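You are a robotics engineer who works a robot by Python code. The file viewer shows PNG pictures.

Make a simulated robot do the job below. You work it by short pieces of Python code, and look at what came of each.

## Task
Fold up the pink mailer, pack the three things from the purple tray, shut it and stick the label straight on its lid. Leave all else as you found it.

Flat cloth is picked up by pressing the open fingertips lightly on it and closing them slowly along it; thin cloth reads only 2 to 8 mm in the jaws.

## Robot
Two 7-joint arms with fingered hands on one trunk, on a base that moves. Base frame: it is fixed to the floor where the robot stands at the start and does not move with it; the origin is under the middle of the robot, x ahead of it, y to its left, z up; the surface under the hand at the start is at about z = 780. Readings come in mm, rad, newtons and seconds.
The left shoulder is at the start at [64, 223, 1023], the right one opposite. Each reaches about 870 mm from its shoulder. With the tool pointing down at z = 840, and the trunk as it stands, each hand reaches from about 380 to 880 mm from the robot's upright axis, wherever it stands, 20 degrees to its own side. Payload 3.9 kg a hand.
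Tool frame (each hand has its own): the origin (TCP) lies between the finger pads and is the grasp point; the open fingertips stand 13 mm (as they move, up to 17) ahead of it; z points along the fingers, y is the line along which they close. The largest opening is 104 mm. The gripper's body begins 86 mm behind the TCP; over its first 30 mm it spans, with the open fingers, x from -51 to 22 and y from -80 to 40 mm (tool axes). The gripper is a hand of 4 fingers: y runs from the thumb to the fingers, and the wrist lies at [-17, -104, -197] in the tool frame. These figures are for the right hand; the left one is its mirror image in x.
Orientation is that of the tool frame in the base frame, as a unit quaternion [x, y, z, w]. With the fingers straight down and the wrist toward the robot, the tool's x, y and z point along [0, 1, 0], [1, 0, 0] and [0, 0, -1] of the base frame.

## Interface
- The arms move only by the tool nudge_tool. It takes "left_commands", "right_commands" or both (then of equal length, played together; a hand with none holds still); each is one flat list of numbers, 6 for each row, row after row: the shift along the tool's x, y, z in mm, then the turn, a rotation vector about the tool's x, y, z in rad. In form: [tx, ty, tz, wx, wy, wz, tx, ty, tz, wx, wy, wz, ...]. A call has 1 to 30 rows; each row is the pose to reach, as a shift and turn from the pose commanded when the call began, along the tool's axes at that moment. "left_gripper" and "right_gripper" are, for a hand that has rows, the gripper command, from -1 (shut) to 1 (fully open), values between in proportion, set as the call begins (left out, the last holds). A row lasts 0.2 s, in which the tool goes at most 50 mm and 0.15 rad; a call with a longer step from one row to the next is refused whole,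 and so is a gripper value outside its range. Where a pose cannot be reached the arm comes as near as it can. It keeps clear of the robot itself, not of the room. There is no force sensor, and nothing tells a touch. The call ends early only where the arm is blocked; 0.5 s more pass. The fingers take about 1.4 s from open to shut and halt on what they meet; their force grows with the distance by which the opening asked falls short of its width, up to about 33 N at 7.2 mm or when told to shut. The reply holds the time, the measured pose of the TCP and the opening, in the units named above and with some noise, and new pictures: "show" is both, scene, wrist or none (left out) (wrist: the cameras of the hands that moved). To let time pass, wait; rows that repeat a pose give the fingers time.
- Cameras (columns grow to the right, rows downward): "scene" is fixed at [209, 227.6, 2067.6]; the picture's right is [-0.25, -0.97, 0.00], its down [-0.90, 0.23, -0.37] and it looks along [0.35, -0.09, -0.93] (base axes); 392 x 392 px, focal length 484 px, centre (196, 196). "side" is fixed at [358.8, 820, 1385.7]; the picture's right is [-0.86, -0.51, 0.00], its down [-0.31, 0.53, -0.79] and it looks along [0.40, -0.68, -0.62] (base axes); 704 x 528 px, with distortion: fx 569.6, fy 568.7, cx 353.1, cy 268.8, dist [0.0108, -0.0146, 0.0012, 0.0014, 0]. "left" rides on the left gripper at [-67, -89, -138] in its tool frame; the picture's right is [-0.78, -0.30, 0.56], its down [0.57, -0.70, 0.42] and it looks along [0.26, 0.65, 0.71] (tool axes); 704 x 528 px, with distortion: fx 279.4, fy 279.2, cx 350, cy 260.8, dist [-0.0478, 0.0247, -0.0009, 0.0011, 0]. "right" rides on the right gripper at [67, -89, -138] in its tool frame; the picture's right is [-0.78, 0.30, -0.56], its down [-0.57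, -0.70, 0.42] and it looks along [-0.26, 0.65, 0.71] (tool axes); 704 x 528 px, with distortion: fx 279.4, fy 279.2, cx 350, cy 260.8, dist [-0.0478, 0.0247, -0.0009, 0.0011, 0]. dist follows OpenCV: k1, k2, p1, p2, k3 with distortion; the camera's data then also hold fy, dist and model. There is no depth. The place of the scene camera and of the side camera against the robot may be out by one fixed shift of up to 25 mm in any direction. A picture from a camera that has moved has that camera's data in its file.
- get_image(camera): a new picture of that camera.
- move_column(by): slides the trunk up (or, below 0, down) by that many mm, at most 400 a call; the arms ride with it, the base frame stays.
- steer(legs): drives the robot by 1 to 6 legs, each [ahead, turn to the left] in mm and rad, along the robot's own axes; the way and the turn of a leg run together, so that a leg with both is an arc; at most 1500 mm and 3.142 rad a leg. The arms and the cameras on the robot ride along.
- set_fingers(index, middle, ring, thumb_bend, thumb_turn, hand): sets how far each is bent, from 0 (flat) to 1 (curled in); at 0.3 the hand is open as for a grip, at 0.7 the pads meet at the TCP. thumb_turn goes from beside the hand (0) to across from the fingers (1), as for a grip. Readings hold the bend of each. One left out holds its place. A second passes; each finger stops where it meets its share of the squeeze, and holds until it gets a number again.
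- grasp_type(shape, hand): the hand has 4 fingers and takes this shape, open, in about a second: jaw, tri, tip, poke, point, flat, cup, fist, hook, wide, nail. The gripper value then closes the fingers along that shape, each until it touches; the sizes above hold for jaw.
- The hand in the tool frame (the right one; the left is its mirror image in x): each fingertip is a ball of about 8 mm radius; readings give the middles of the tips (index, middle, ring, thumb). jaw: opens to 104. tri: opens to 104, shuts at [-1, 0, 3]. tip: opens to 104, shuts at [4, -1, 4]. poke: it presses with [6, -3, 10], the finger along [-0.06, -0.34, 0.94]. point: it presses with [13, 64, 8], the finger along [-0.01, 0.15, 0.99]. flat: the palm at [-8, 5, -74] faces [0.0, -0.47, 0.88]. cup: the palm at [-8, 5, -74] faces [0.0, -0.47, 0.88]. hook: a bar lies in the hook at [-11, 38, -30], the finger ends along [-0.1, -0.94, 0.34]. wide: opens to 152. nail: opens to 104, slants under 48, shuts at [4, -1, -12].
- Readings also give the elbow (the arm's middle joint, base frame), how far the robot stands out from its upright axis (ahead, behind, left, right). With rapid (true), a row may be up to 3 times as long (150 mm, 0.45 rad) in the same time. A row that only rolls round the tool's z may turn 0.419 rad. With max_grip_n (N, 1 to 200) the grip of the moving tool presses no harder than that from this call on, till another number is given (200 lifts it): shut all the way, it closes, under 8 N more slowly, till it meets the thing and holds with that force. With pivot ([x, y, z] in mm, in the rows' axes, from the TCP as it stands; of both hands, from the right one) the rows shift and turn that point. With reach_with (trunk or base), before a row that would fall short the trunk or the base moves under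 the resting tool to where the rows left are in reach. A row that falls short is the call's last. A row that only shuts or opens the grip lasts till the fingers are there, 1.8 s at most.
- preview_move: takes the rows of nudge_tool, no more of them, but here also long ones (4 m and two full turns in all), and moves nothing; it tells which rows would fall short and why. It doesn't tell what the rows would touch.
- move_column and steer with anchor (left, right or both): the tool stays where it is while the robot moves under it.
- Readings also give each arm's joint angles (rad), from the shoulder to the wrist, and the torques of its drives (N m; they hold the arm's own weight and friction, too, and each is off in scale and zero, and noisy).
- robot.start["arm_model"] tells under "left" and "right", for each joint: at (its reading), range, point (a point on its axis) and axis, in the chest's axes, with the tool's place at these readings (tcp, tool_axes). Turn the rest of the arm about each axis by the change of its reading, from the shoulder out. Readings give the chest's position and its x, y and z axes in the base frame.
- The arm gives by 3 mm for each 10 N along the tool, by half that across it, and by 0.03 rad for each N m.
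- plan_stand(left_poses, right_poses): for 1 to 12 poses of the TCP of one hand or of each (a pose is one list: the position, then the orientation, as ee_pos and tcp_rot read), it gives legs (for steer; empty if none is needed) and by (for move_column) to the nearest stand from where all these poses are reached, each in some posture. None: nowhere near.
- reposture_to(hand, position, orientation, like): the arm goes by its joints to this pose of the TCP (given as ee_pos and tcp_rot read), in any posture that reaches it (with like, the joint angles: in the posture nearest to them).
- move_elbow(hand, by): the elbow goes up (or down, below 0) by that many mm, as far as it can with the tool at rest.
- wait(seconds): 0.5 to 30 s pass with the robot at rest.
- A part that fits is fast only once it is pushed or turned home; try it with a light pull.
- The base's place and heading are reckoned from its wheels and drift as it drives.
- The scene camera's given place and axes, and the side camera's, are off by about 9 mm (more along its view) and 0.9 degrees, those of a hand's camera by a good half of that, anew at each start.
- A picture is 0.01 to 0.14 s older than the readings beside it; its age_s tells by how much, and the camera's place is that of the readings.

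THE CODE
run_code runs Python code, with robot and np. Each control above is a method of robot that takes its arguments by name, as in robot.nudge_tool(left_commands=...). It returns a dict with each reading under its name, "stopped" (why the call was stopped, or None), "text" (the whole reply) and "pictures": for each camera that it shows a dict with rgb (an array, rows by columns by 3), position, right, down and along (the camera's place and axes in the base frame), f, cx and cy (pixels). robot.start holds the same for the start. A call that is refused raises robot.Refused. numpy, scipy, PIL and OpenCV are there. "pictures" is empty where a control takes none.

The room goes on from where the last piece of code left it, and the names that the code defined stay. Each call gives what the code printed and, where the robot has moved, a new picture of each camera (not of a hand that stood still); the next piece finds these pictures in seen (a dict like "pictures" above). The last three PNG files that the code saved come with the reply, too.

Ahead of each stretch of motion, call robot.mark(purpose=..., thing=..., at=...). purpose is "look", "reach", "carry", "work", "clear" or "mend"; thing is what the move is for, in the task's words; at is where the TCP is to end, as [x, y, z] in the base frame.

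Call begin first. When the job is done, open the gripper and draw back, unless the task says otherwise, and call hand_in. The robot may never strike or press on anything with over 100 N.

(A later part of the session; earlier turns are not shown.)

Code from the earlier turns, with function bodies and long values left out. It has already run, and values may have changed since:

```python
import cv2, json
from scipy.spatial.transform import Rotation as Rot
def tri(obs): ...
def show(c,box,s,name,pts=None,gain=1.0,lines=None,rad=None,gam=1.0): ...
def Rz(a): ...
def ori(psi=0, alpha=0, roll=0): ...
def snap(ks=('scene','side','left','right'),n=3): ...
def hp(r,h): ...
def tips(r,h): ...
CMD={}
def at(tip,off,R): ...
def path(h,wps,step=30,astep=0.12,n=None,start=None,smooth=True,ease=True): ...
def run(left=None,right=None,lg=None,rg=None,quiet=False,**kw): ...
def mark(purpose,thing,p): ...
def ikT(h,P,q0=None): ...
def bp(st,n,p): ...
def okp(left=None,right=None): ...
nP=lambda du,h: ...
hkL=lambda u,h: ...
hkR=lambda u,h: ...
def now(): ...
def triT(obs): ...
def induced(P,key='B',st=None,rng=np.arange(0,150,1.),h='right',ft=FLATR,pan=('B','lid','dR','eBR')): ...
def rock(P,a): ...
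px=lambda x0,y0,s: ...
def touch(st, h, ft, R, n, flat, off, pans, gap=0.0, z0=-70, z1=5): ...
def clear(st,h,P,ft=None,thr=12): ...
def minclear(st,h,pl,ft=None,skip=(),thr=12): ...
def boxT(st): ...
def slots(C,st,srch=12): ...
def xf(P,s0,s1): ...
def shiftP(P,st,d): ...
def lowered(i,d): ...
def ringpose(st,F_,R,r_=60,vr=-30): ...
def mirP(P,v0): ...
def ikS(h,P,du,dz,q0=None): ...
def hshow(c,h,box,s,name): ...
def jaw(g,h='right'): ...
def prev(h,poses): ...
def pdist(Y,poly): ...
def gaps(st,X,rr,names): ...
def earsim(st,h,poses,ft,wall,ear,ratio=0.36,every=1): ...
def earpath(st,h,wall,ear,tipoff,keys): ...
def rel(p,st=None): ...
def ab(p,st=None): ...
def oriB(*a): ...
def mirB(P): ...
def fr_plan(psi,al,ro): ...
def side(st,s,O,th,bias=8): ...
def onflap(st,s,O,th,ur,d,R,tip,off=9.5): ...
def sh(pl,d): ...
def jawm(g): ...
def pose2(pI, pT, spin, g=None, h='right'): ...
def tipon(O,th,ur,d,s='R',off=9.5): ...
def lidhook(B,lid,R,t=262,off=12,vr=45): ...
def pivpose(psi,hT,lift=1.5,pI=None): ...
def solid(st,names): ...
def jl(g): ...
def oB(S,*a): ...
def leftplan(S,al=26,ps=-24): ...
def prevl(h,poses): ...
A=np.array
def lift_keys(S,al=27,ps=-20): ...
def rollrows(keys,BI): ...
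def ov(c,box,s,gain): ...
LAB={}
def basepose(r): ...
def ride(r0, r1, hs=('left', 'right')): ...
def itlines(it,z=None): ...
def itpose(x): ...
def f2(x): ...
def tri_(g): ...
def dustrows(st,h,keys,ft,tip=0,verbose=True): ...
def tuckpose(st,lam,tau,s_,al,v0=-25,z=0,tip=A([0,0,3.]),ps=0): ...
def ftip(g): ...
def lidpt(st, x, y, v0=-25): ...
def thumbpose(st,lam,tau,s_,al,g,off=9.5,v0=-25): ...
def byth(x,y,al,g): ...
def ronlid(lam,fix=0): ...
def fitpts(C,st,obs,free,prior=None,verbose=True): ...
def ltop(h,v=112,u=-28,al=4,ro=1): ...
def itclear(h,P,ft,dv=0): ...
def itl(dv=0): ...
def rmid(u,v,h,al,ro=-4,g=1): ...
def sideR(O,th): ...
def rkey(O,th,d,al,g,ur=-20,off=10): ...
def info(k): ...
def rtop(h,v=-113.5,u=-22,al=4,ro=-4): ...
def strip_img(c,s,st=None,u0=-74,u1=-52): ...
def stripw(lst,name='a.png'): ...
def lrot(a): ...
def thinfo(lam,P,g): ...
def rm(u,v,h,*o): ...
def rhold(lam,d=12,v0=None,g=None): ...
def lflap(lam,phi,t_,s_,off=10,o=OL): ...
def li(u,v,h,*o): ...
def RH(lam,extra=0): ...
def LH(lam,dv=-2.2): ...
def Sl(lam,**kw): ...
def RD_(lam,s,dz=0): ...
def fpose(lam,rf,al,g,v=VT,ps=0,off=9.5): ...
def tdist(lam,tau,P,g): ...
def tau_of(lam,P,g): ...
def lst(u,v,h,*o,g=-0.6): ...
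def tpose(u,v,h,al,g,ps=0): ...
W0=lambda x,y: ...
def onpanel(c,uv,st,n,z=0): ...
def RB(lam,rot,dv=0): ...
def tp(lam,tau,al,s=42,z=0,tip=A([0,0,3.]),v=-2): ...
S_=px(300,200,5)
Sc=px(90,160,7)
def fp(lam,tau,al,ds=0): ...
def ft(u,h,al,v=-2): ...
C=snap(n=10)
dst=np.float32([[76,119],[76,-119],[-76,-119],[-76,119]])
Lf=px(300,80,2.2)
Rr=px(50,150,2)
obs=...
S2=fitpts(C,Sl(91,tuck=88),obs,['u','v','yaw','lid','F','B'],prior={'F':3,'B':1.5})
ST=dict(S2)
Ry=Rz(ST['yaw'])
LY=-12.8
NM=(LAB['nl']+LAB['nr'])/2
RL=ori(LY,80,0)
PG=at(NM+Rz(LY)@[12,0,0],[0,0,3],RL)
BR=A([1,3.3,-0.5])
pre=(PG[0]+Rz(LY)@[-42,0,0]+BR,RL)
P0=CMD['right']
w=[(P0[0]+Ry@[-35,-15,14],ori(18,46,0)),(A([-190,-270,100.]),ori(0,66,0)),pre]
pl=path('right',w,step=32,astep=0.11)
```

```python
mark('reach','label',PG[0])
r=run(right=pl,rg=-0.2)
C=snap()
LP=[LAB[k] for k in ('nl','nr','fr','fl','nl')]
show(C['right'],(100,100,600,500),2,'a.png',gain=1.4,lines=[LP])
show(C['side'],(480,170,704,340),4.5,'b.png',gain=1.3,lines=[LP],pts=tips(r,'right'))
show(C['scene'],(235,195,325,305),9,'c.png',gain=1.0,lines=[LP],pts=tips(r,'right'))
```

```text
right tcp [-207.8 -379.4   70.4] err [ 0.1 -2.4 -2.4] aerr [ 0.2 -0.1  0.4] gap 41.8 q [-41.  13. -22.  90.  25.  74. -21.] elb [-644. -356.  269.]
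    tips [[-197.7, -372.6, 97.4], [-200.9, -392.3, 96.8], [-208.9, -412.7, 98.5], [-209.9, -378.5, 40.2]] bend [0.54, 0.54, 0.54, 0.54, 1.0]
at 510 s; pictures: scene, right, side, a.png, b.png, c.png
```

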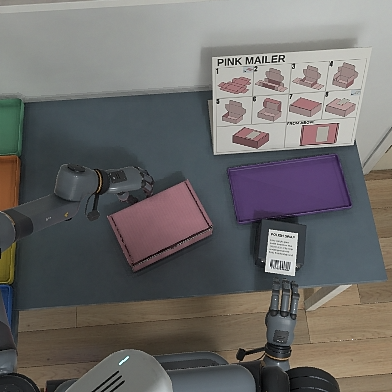

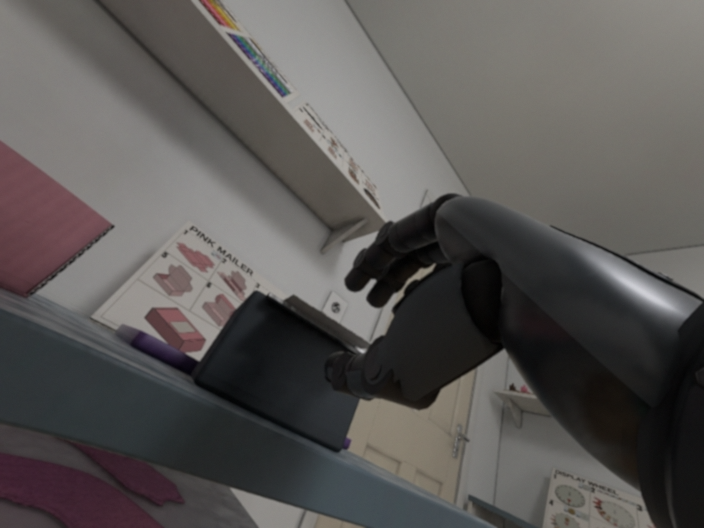

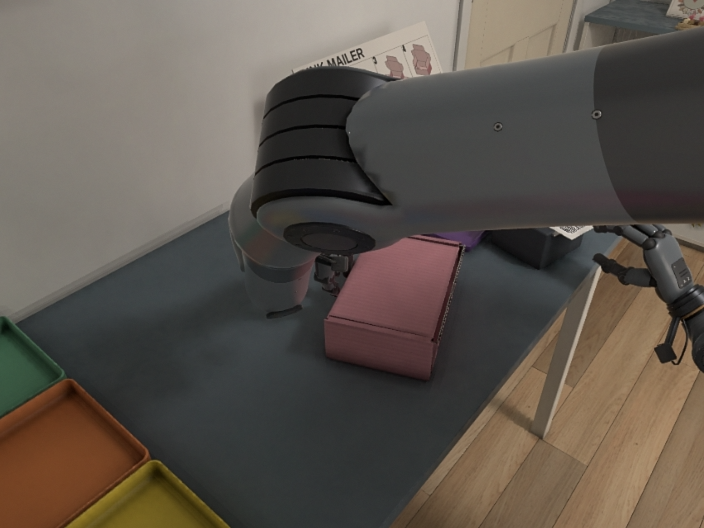

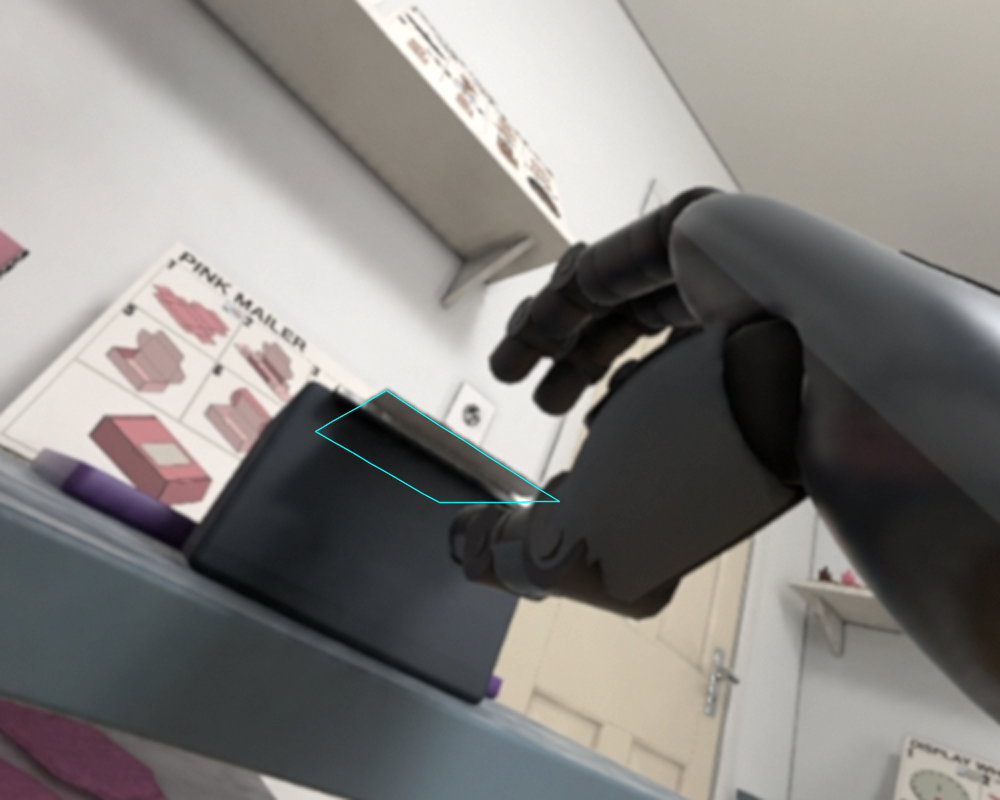

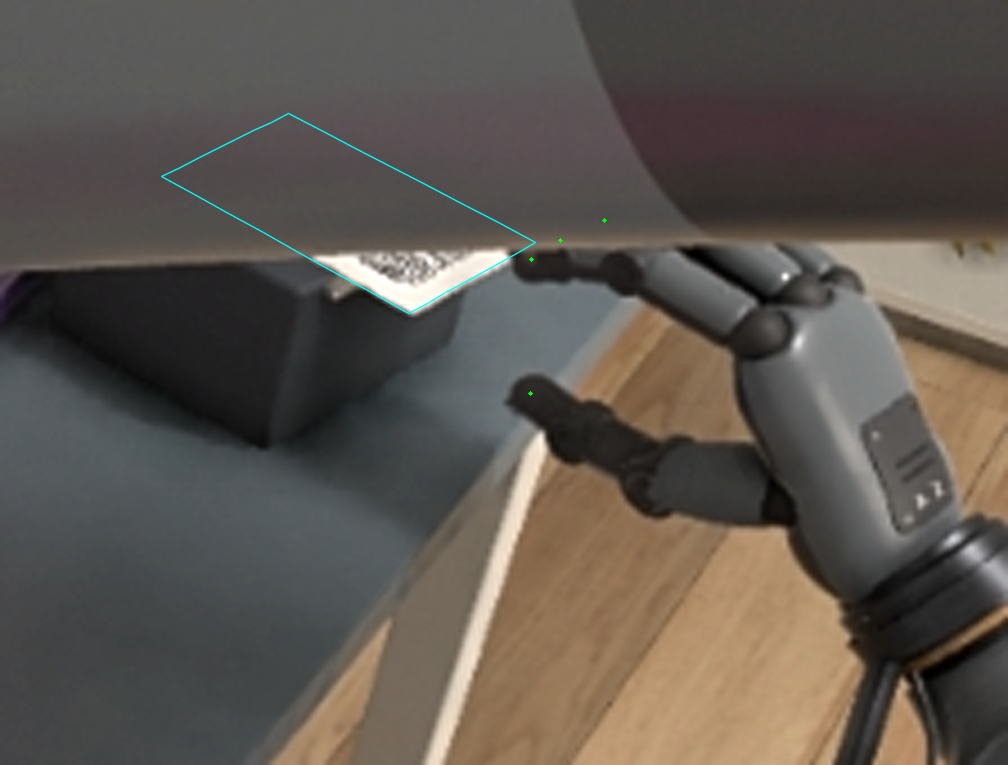

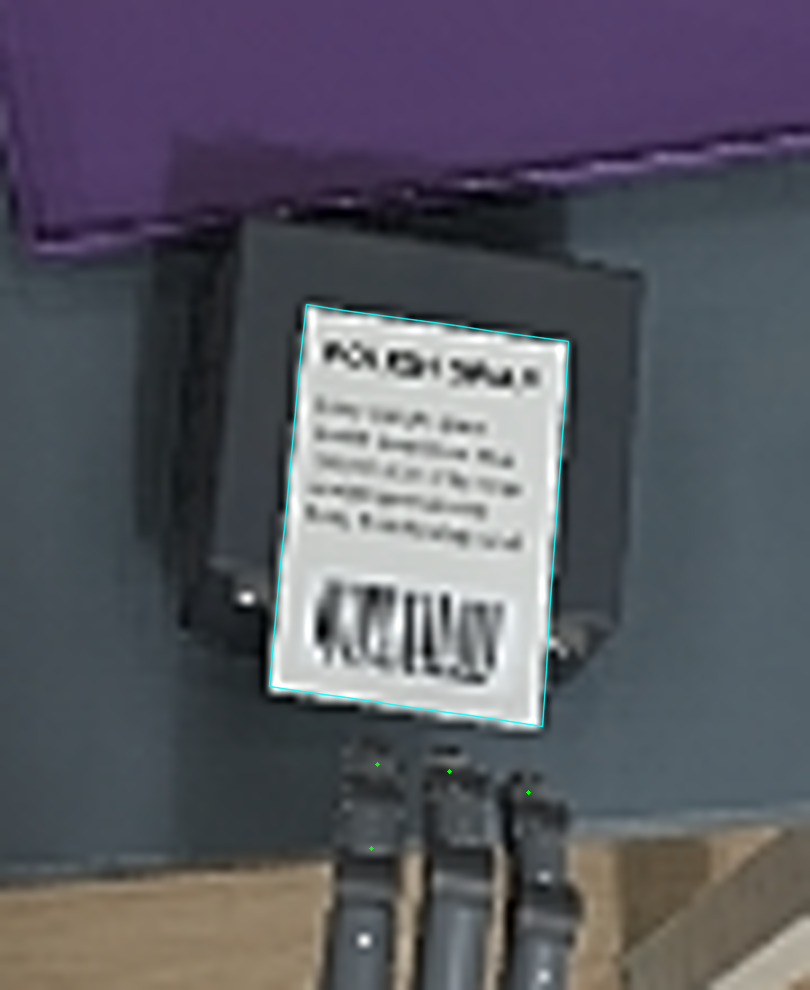

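```python
BR=A([0,2.6,2.2])
pl=path('right',[(PG[0]+BR,RL)],step=10)
mark('reach','label',PG[0])
r=run(right=pl,rg=-0.6,quiet=True)
r=run(right=[pl[-1]]*2,rg=-1,max_grip_n=15)
print(PG[0].round(1))
C=snap()
show(C['right'],(200,180,520,440),3,'a.png',gain=1.6,lines=[LP])
show(C['side'],(480,170,704,340),4.5,'b.png',gain=1.3,lines=[LP],pts=tips(r,'right'))
show(C['scene'],(235,195,325,305),9,'c.png',gain=1.0,lines=[LP],pts=tips(r,'right'))
```

```text
right tcp [-168.8 -392.    76.1] err [-0.9 -5.   0.6] aerr [-0.  -0.   0.2] gap 0.2 q [-36.  13. -20.  90.  26.  69. -21.] elb [-623. -358.  261.]
    tips [[-162.9, -386.3, 80.1], [-167.8, -403.5, 82.0], [-174.3, -421.6, 80.7], [-167.6, -392.4, 69.5]] bend [0.7, 0.71, 0.71, 0.71, 1.0]
[-167.9 -389.6   73.3]
at 513 s; pictures: scene, right, side, a.png, b.png, c.png
```

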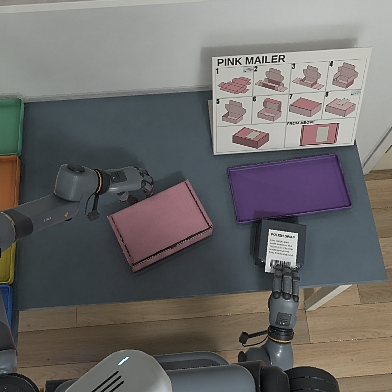

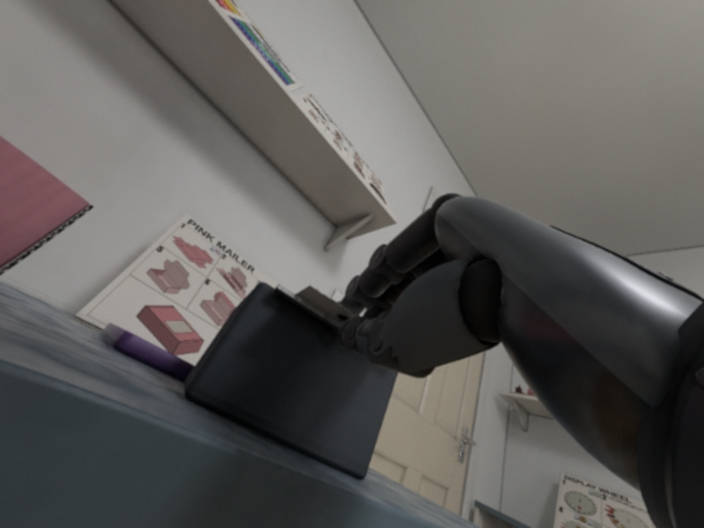

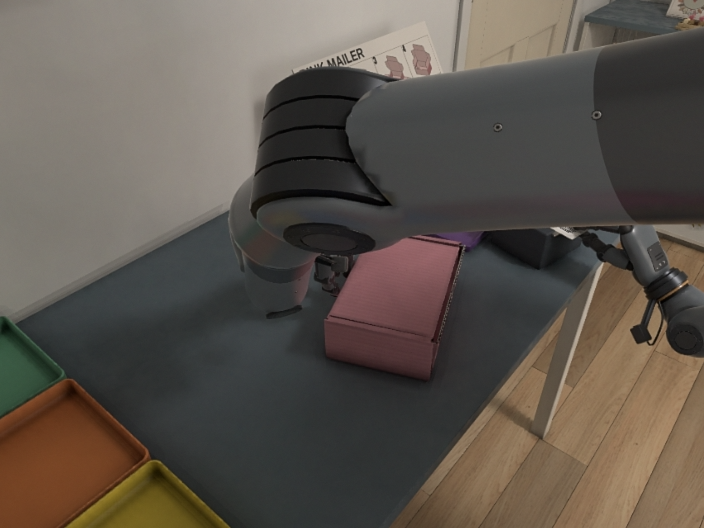

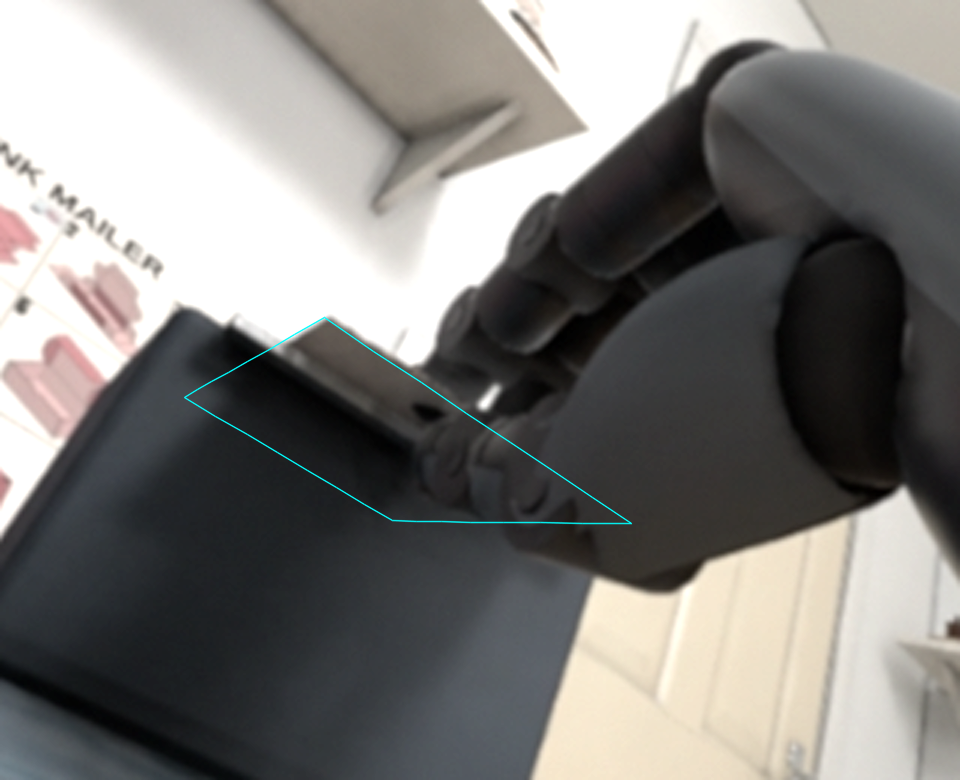

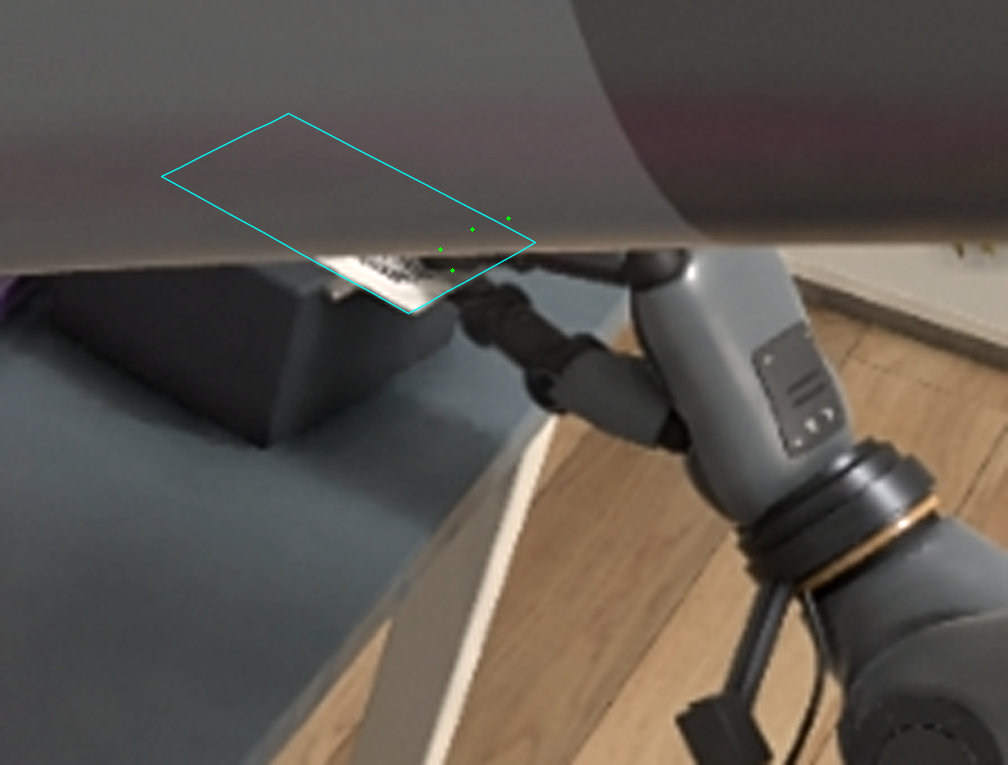

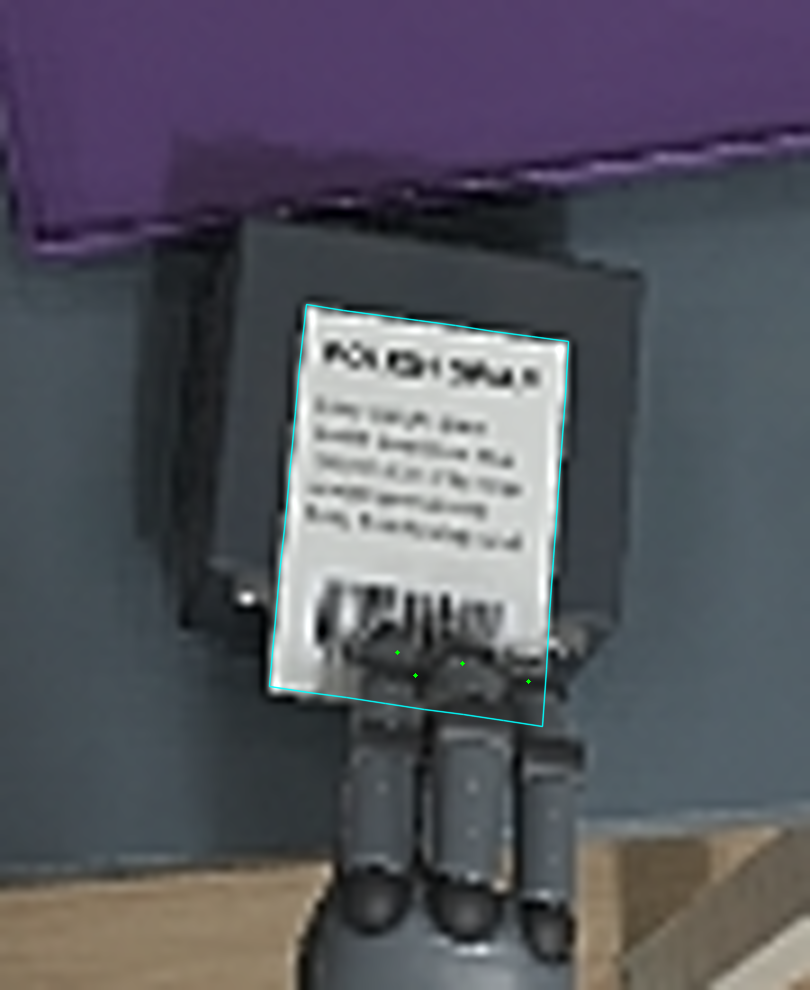

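```python
P0=CMD['right']
pl=path('right',[(P0[0]+Rz(LY)@[-10,0,16],RL)],step=4)
mark('carry','label',pl[-1][0])
r=run(right=pl)
C=snap()
show(C['right'],(200,180,520,440),3,'a.png',gain=1.6,lines=[LP])
show(C['side'],(480,170,704,340),4.5,'b.png',gain=1.3,lines=[LP],pts=tips(r,'right'))
show(C['scene'],(235,195,325,305),9,'c.png',gain=1.0,lines=[LP],pts=tips(r,'right'))
```

```text
right tcp [-178.3 -388.9   91.8] err [-0.6 -4.1  0.3] aerr [0.2 0.  0.3] gap 0.2 q [-40.  13. -20.  95.  25.  67. -22.] elb [-636. -358.  269.]
    tips [[-172.3, -383.2, 95.8], [-176.1, -400.6, 98.9], [-186.6, -418.6, 92.4], [-177.4, -389.3, 85.5]] bend [0.71, 0.7, 0.72, 0.71, 1.0]
at 514 s; pictures: scene, right, side, a.png, b.png, c.png
```

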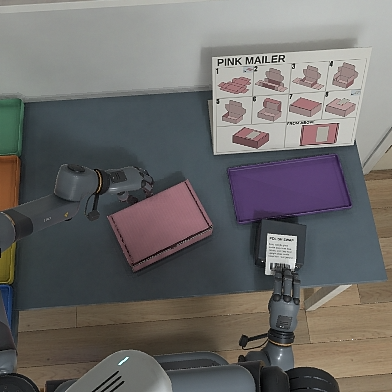

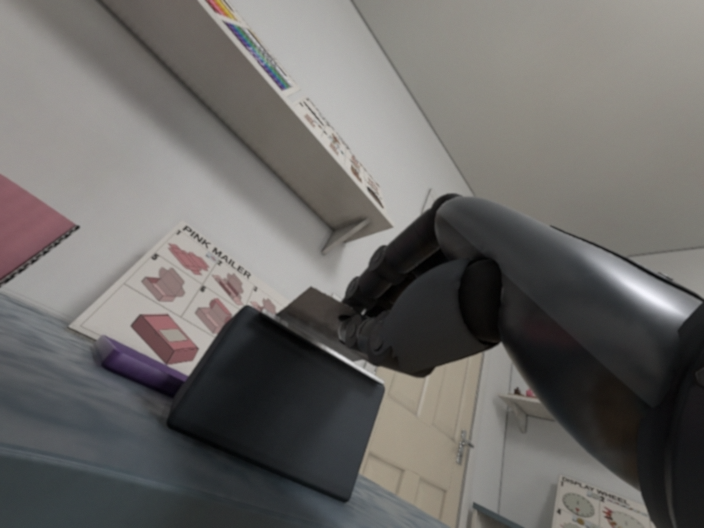

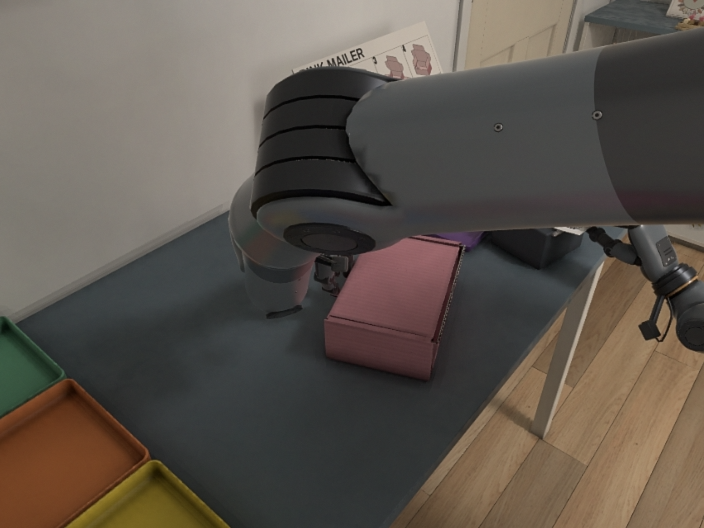

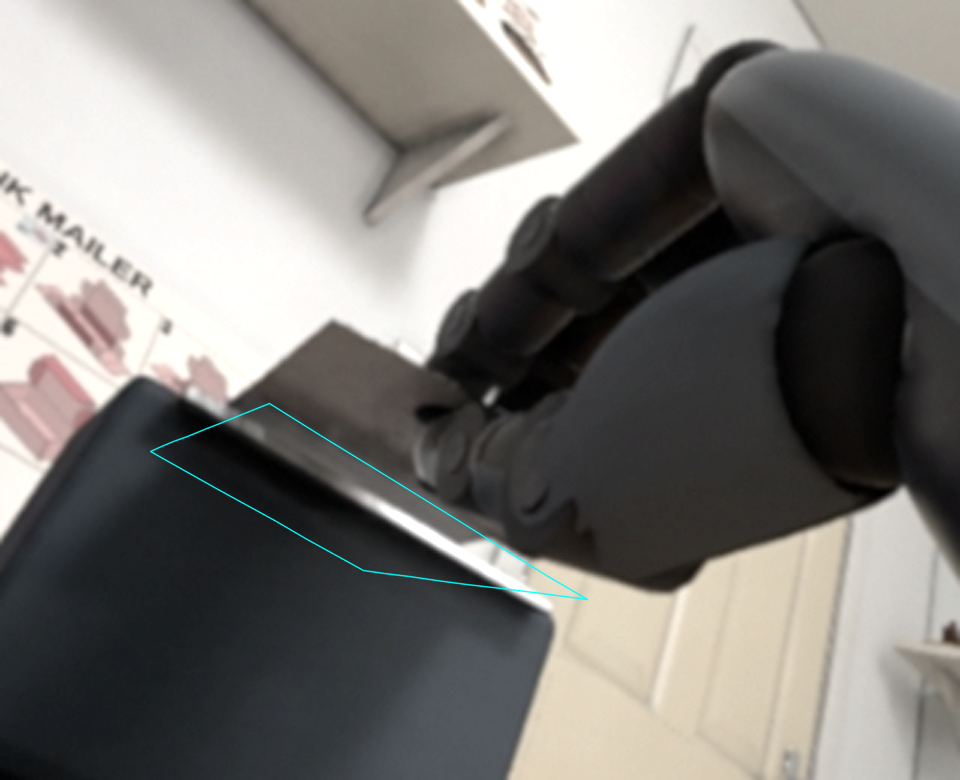

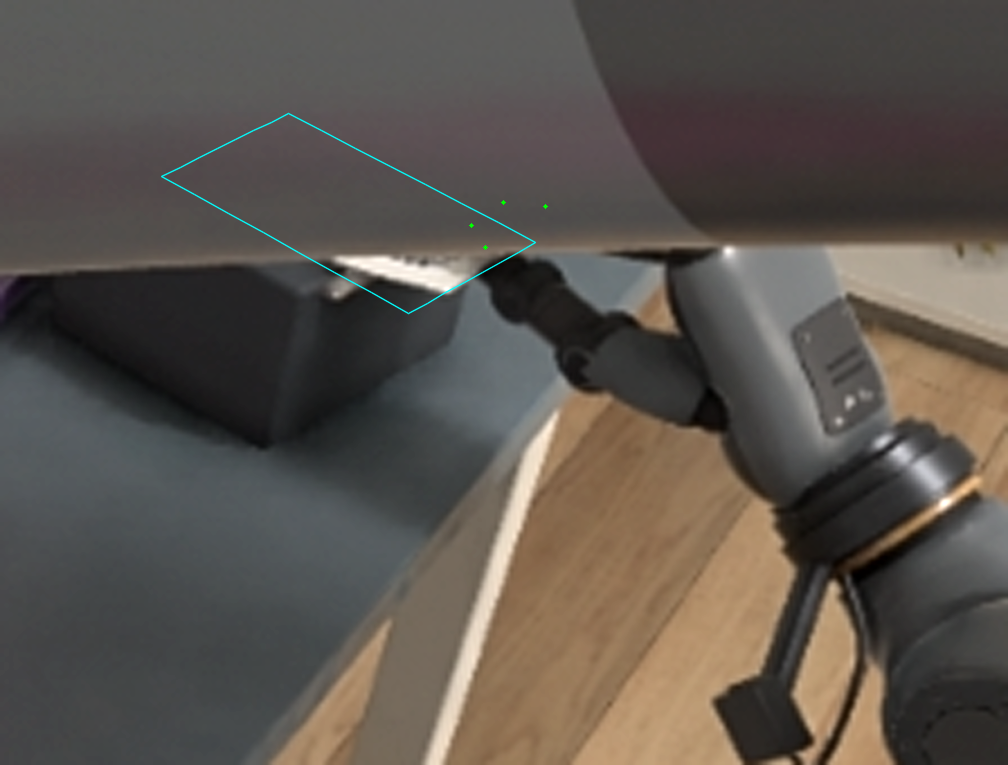

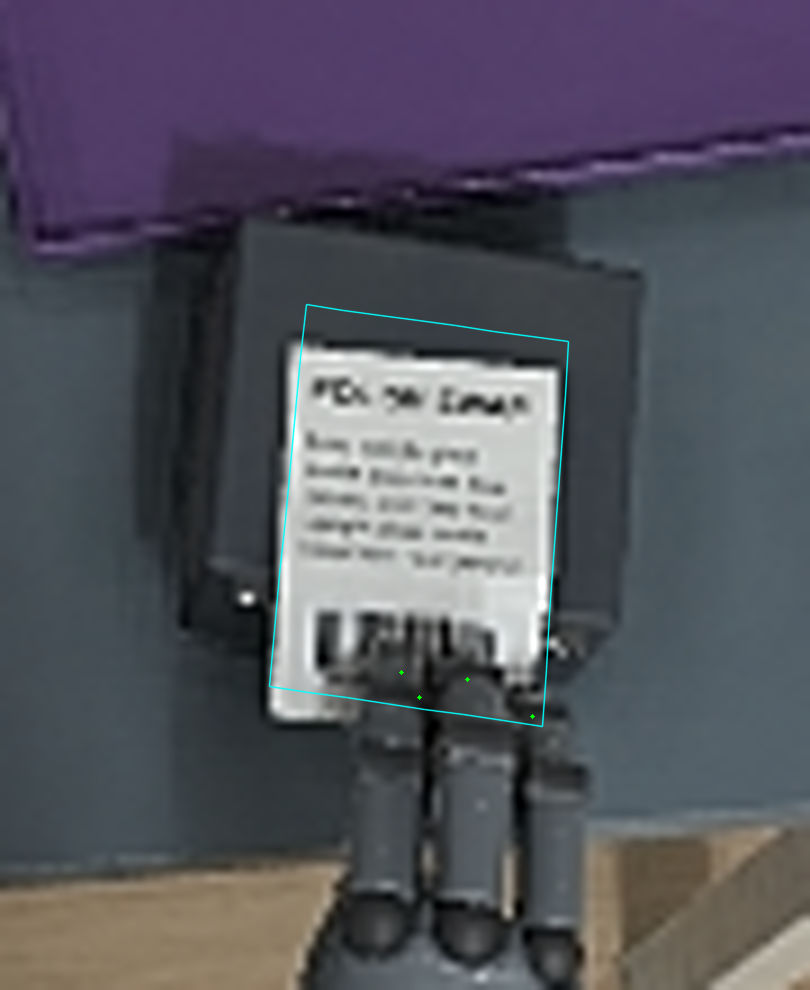

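```python
P0=CMD['right']
pl=path('right',[(P0[0]+Rz(LY)@[-6,2,32],RL),(P0[0]+Rz(LY)@[-8,18,62],RL)],step=12)
mark('carry','label',pl[-1][0])
r=run(right=pl)
print(np.round(r['right_fingertips'],1))
C=snap()
show(C['right'],(200,180,520,440),3,'a.png',gain=1.6)
show(C['left'],(280,0,580,200),3.4,'b.png',gain=1.3)
show(C['scene'],(235,195,325,305),9,'c.png',gain=1.0,pts=tips(r,'right'))
```

```text
right tcp [-181.5 -369.2  154.1] err [-0.  -3.7  0.6] aerr [ 0.1 -0.4  0.3] gap 0.2 q [-48.  12. -21. 110.  23.  60. -25.] elb [-670. -344.  298.]
    tips [[-175.6, -363.4, 158.1], [-179.5, -380.8, 161.2], [-189.9, -398.9, 154.7], [-180.6, -369.6, 147.8]] bend [0.71, 0.7, 0.72, 0.71, 1.0]
[[  6.9   4.7   3.8]
 [-10.9   7.8   3.3]
 [-30.8   0.4  -1.8]
 [ -0.2  -6.    2. ]]
at 516 s; pictures: scene, right, side, a.png, b.png, c.png
```

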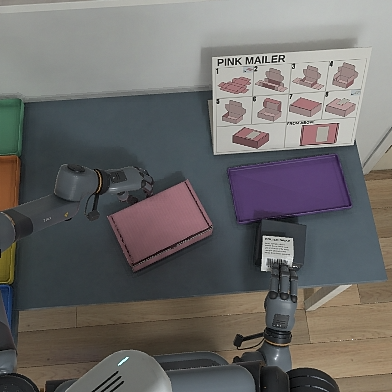

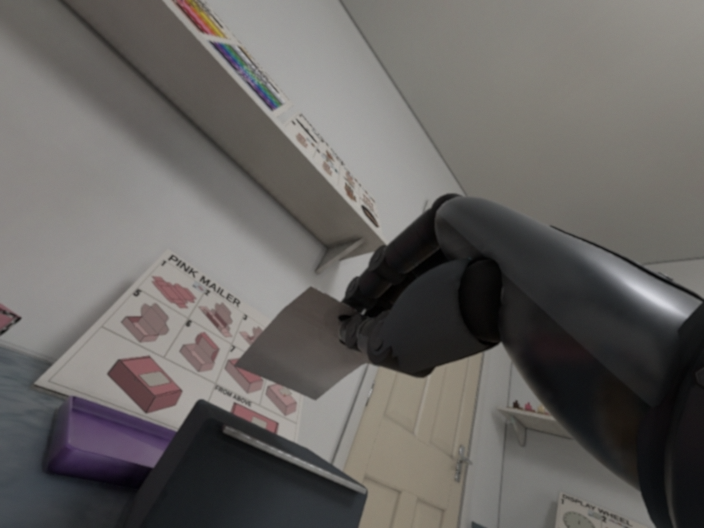

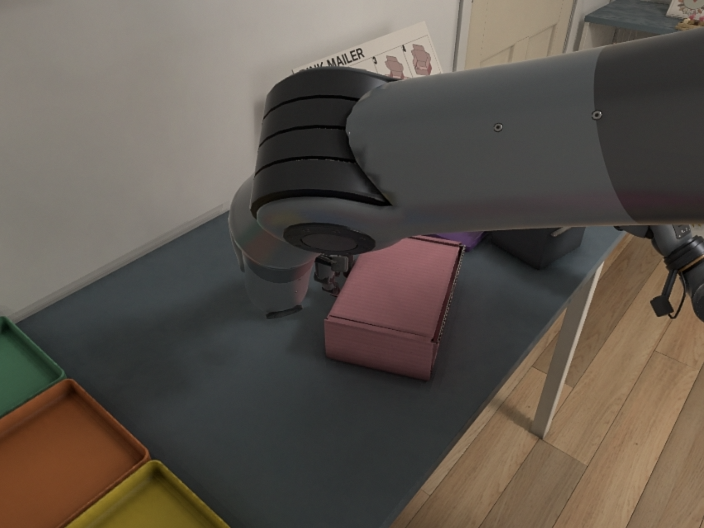

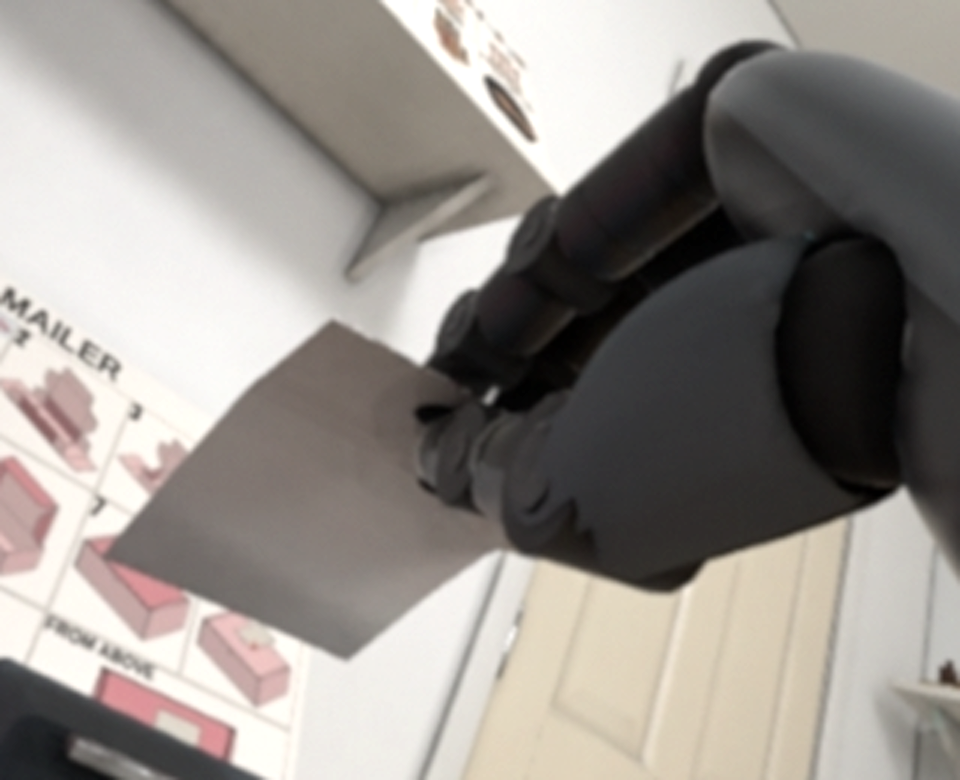

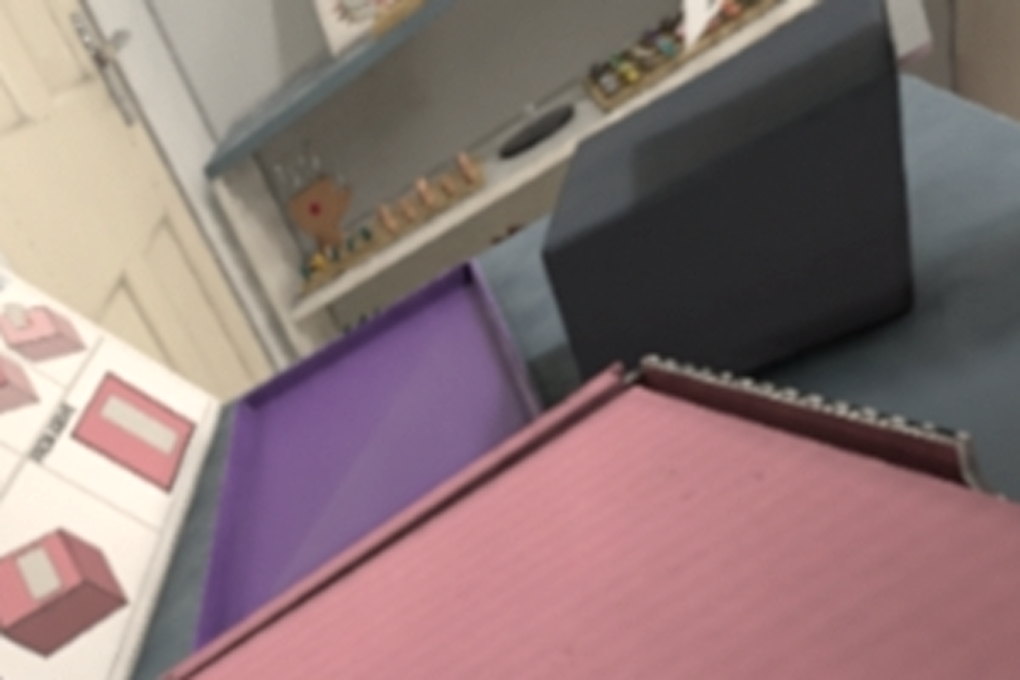

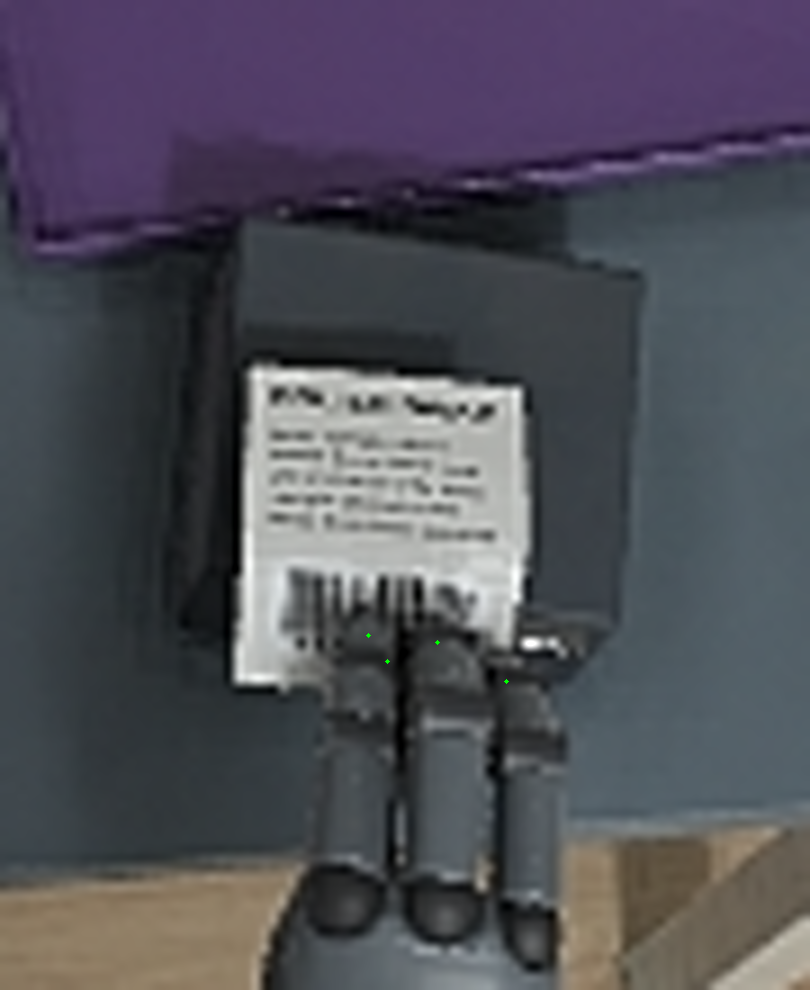

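```python
Rr=px(200,180,3); Sc=px(235,195,9); Lf=px(280,0,3.4)
Pm=hp(r,'right')
pts={}
for n,a,b in [('nl',(332,320),(232,686)),('fl',(108,556),(248,365)),('fr',(347,658),(524,385))]:
    X=tri([(C['right'],Rr(*a)),(C['scene'],Sc(*b))]); pts[n]=X[0] if isinstance(X,tuple) else X
    print(n,X, ((pts[n]-Pm[0])@Pm[1]).round(1))
d=pts['fl']-pts['fr']; print(np.linalg.norm(d),np.degrees(np.arctan2(-d[0],d[1])),np.linalg.norm(pts['fl']-pts['nl']))
```

```text
nl (array([-184.5, -327.3,  149.9]), [0.7, 0.1]) [ 40.3  -6.3 -11.1]
fl (array([ -83.8, -351.7,  106.6]), [1.8, 0.5]) [ 38.1 -31.5  98.4]
fr (array([ -96.6, -426. ,  112.1]), [0.5, 0.2]) [-37.3 -25.3 100.9]
75.62263074659496 -9.779098136984004 112.3537166404113
at 516 s; pictures: none, as the robot has not moved
```

```python
LT={n:(pts[n]-Pm[0])@Pm[1] for n in pts}
wv=LT['fl']-LT['fr']; wv/=np.linalg.norm(wv); mt=(LT['fl']+LT['fr'])/2
def lR(al):
    R=oriB(0,al,0); a=R@wv; b=Ry@[0,1,0]; c=np.cross(a,b)
    return Rot.from_rotvec(c/np.linalg.norm(c)*np.arcsin(np.linalg.norm(c))).as_matrix()@R
HV=at(ab((58,-20.5,74.4+14)),mt,lR(74)); print(rel(HV[0]))
BR=A([1,3.5,-0.5]); P0=CMD['right']
w=[(A([-150,-290,172.]),Rz(-22)@lR(77)),(A([-85,-185,165.]),Rz(-6)@lR(75)),(HV[0]+BR,HV[1])]
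pl=path('right',w,step=22,astep=0.08)
for P in pl: print(P[0].round(),[(rel(P[0]+P[1]@LT[k])).round() for k in ('fl','fr')],{n:v[:2] for n,v in clear(ST,'right',P,r['right_fingertips'],25).items()})
print(okp(right=pl)); print([rel(t) for t in tips(r,'left')])
```

```text
[-30.  -19.8 143.2]
[-177. -353.  158.] [array([-154., -198.,  109.]), array([-192., -264.,  114.])] {}
[-172. -341.  162.] [array([-144., -185.,  113.]), array([-181., -251.,  117.])] {}
[-167. -327.  166.] [array([-134., -171.,  117.]), array([-168., -238.,  120.])] {}
[-161. -313.  170.] [array([-123., -156.,  120.]), array([-155., -224.,  122.])] {}
[-153. -297.  172.] [array([-110., -139.,  122.]), array([-140., -209.,  122.])] {}
[-145. -280.  172.] [array([ -96., -122.,  122.]), array([-123., -193.,  122.])] {}
[-135. -262.  171.] [array([ -81., -104.,  120.]), array([-104., -176.,  120.])] {}
[-124. -243.  170.] [array([-64., -86., 119.]), array([ -84., -159.,  119.])] {}
[-112. -225.  169.] [array([-48., -69., 117.]), array([ -64., -142.,  117.])] {}
[-100. -207.  167.] [array([-31., -52., 115.]), array([ -44., -126.,  115.])] {}
[ -89. -190.  166.] [array([-15., -36., 112.]), array([ -24., -111.,  112.])] {}
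[ -77. -175.  163.] [array([ -0., -23., 110.]), array([ -7., -98., 110.])] {}
[ -67. -161.  160.] [array([ 14., -12., 106.]), array([  8., -88., 106.])] {}
[ -57. -149.  156.] [array([ 27.,  -3., 102.]), array([ 23., -78., 102.])] {}
[ -48. -138.  151.] [array([38.,  6., 97.]), array([ 36., -70.,  97.])] {}
[ -39. -128.  147.] [array([50., 13., 92.]), array([ 48., -62.,  92.])] {}
[ -31. -118.  143.] [array([60., 20., 88.]), array([ 60., -55.,  88.])] {}
True
[array([82.6, -0.5, 63.1]), array([101.9,  -1.4,  60.8]), array([121.9,  -2.3,  63.1]), array([89.9, 34.8, 55.8])]
at 516 s; pictures: scene, side
```

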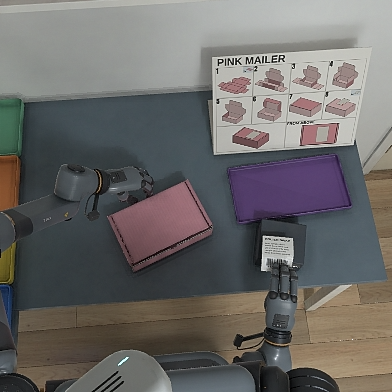

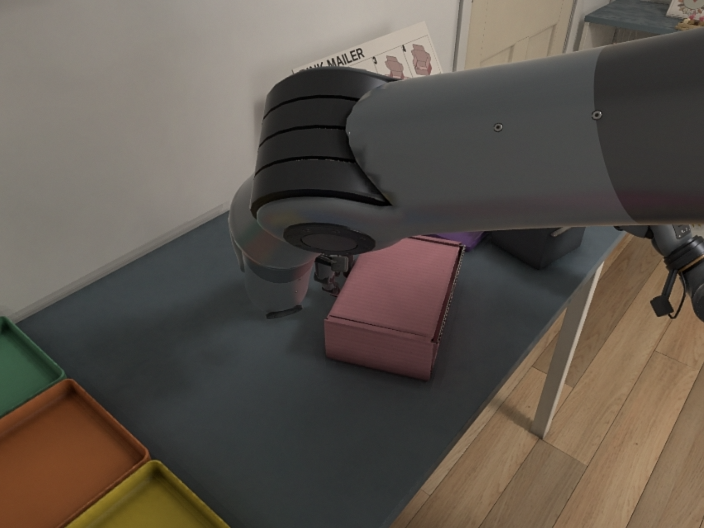

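```python
w[-1]=(HV[0]+BR+[0,0,2],HV[1])
pl=path('right',w,step=22,astep=0.08)
mark('carry','label',HV[0])
r=run(right=pl)
print(np.round(r['right_fingertips'],1))
C=snap(n=5); Pm=hp(r,'right')
TG=[ab(p) for p in [(58,17.5,74.4),(58,-58.5,74.4),(-57,-58.5,73.6),(-57,17.5,73.6),(58,17.5,74.4)]]
EP=[Pm[0]+Pm[1]@LT[k] for k in ('nl','fl','fr')]
show(C['left'],(300,0,704,330),2.6,'a.png',gain=1.2,lines=[TG],pts=EP)
show(C['side'],(330,200,500,340),6,'b.png',gain=1.3,lines=[TG],pts=EP)
show(C['scene'],(100,170,220,280),8,'c.png',gain=1.0,lines=[TG],pts=EP)
```

```text
right tcp [ -31.4 -122.   145.9] err [-0.8 -3.9  1.2] aerr [ 0.1 -0.1  0.1] gap 0.2 q [-17.  10. -38.  99.  27.  36. -26.] elb [-531. -346.  223.]
    tips [[-28.9, -114.1, 149.8], [-22.2, -130.7, 151.4], [-23.1, -151.7, 144.6], [-31.2, -121.7, 139.6]] bend [0.71, 0.7, 0.72, 0.71, 1.0]
[[  6.9   4.7   3.8]
 [-10.8   7.7   4. ]
 [-30.8   0.4  -1.8]
 [ -0.2  -6.    2. ]]
at 520 s; pictures: scene, right, side, a.png, b.png, c.png
```

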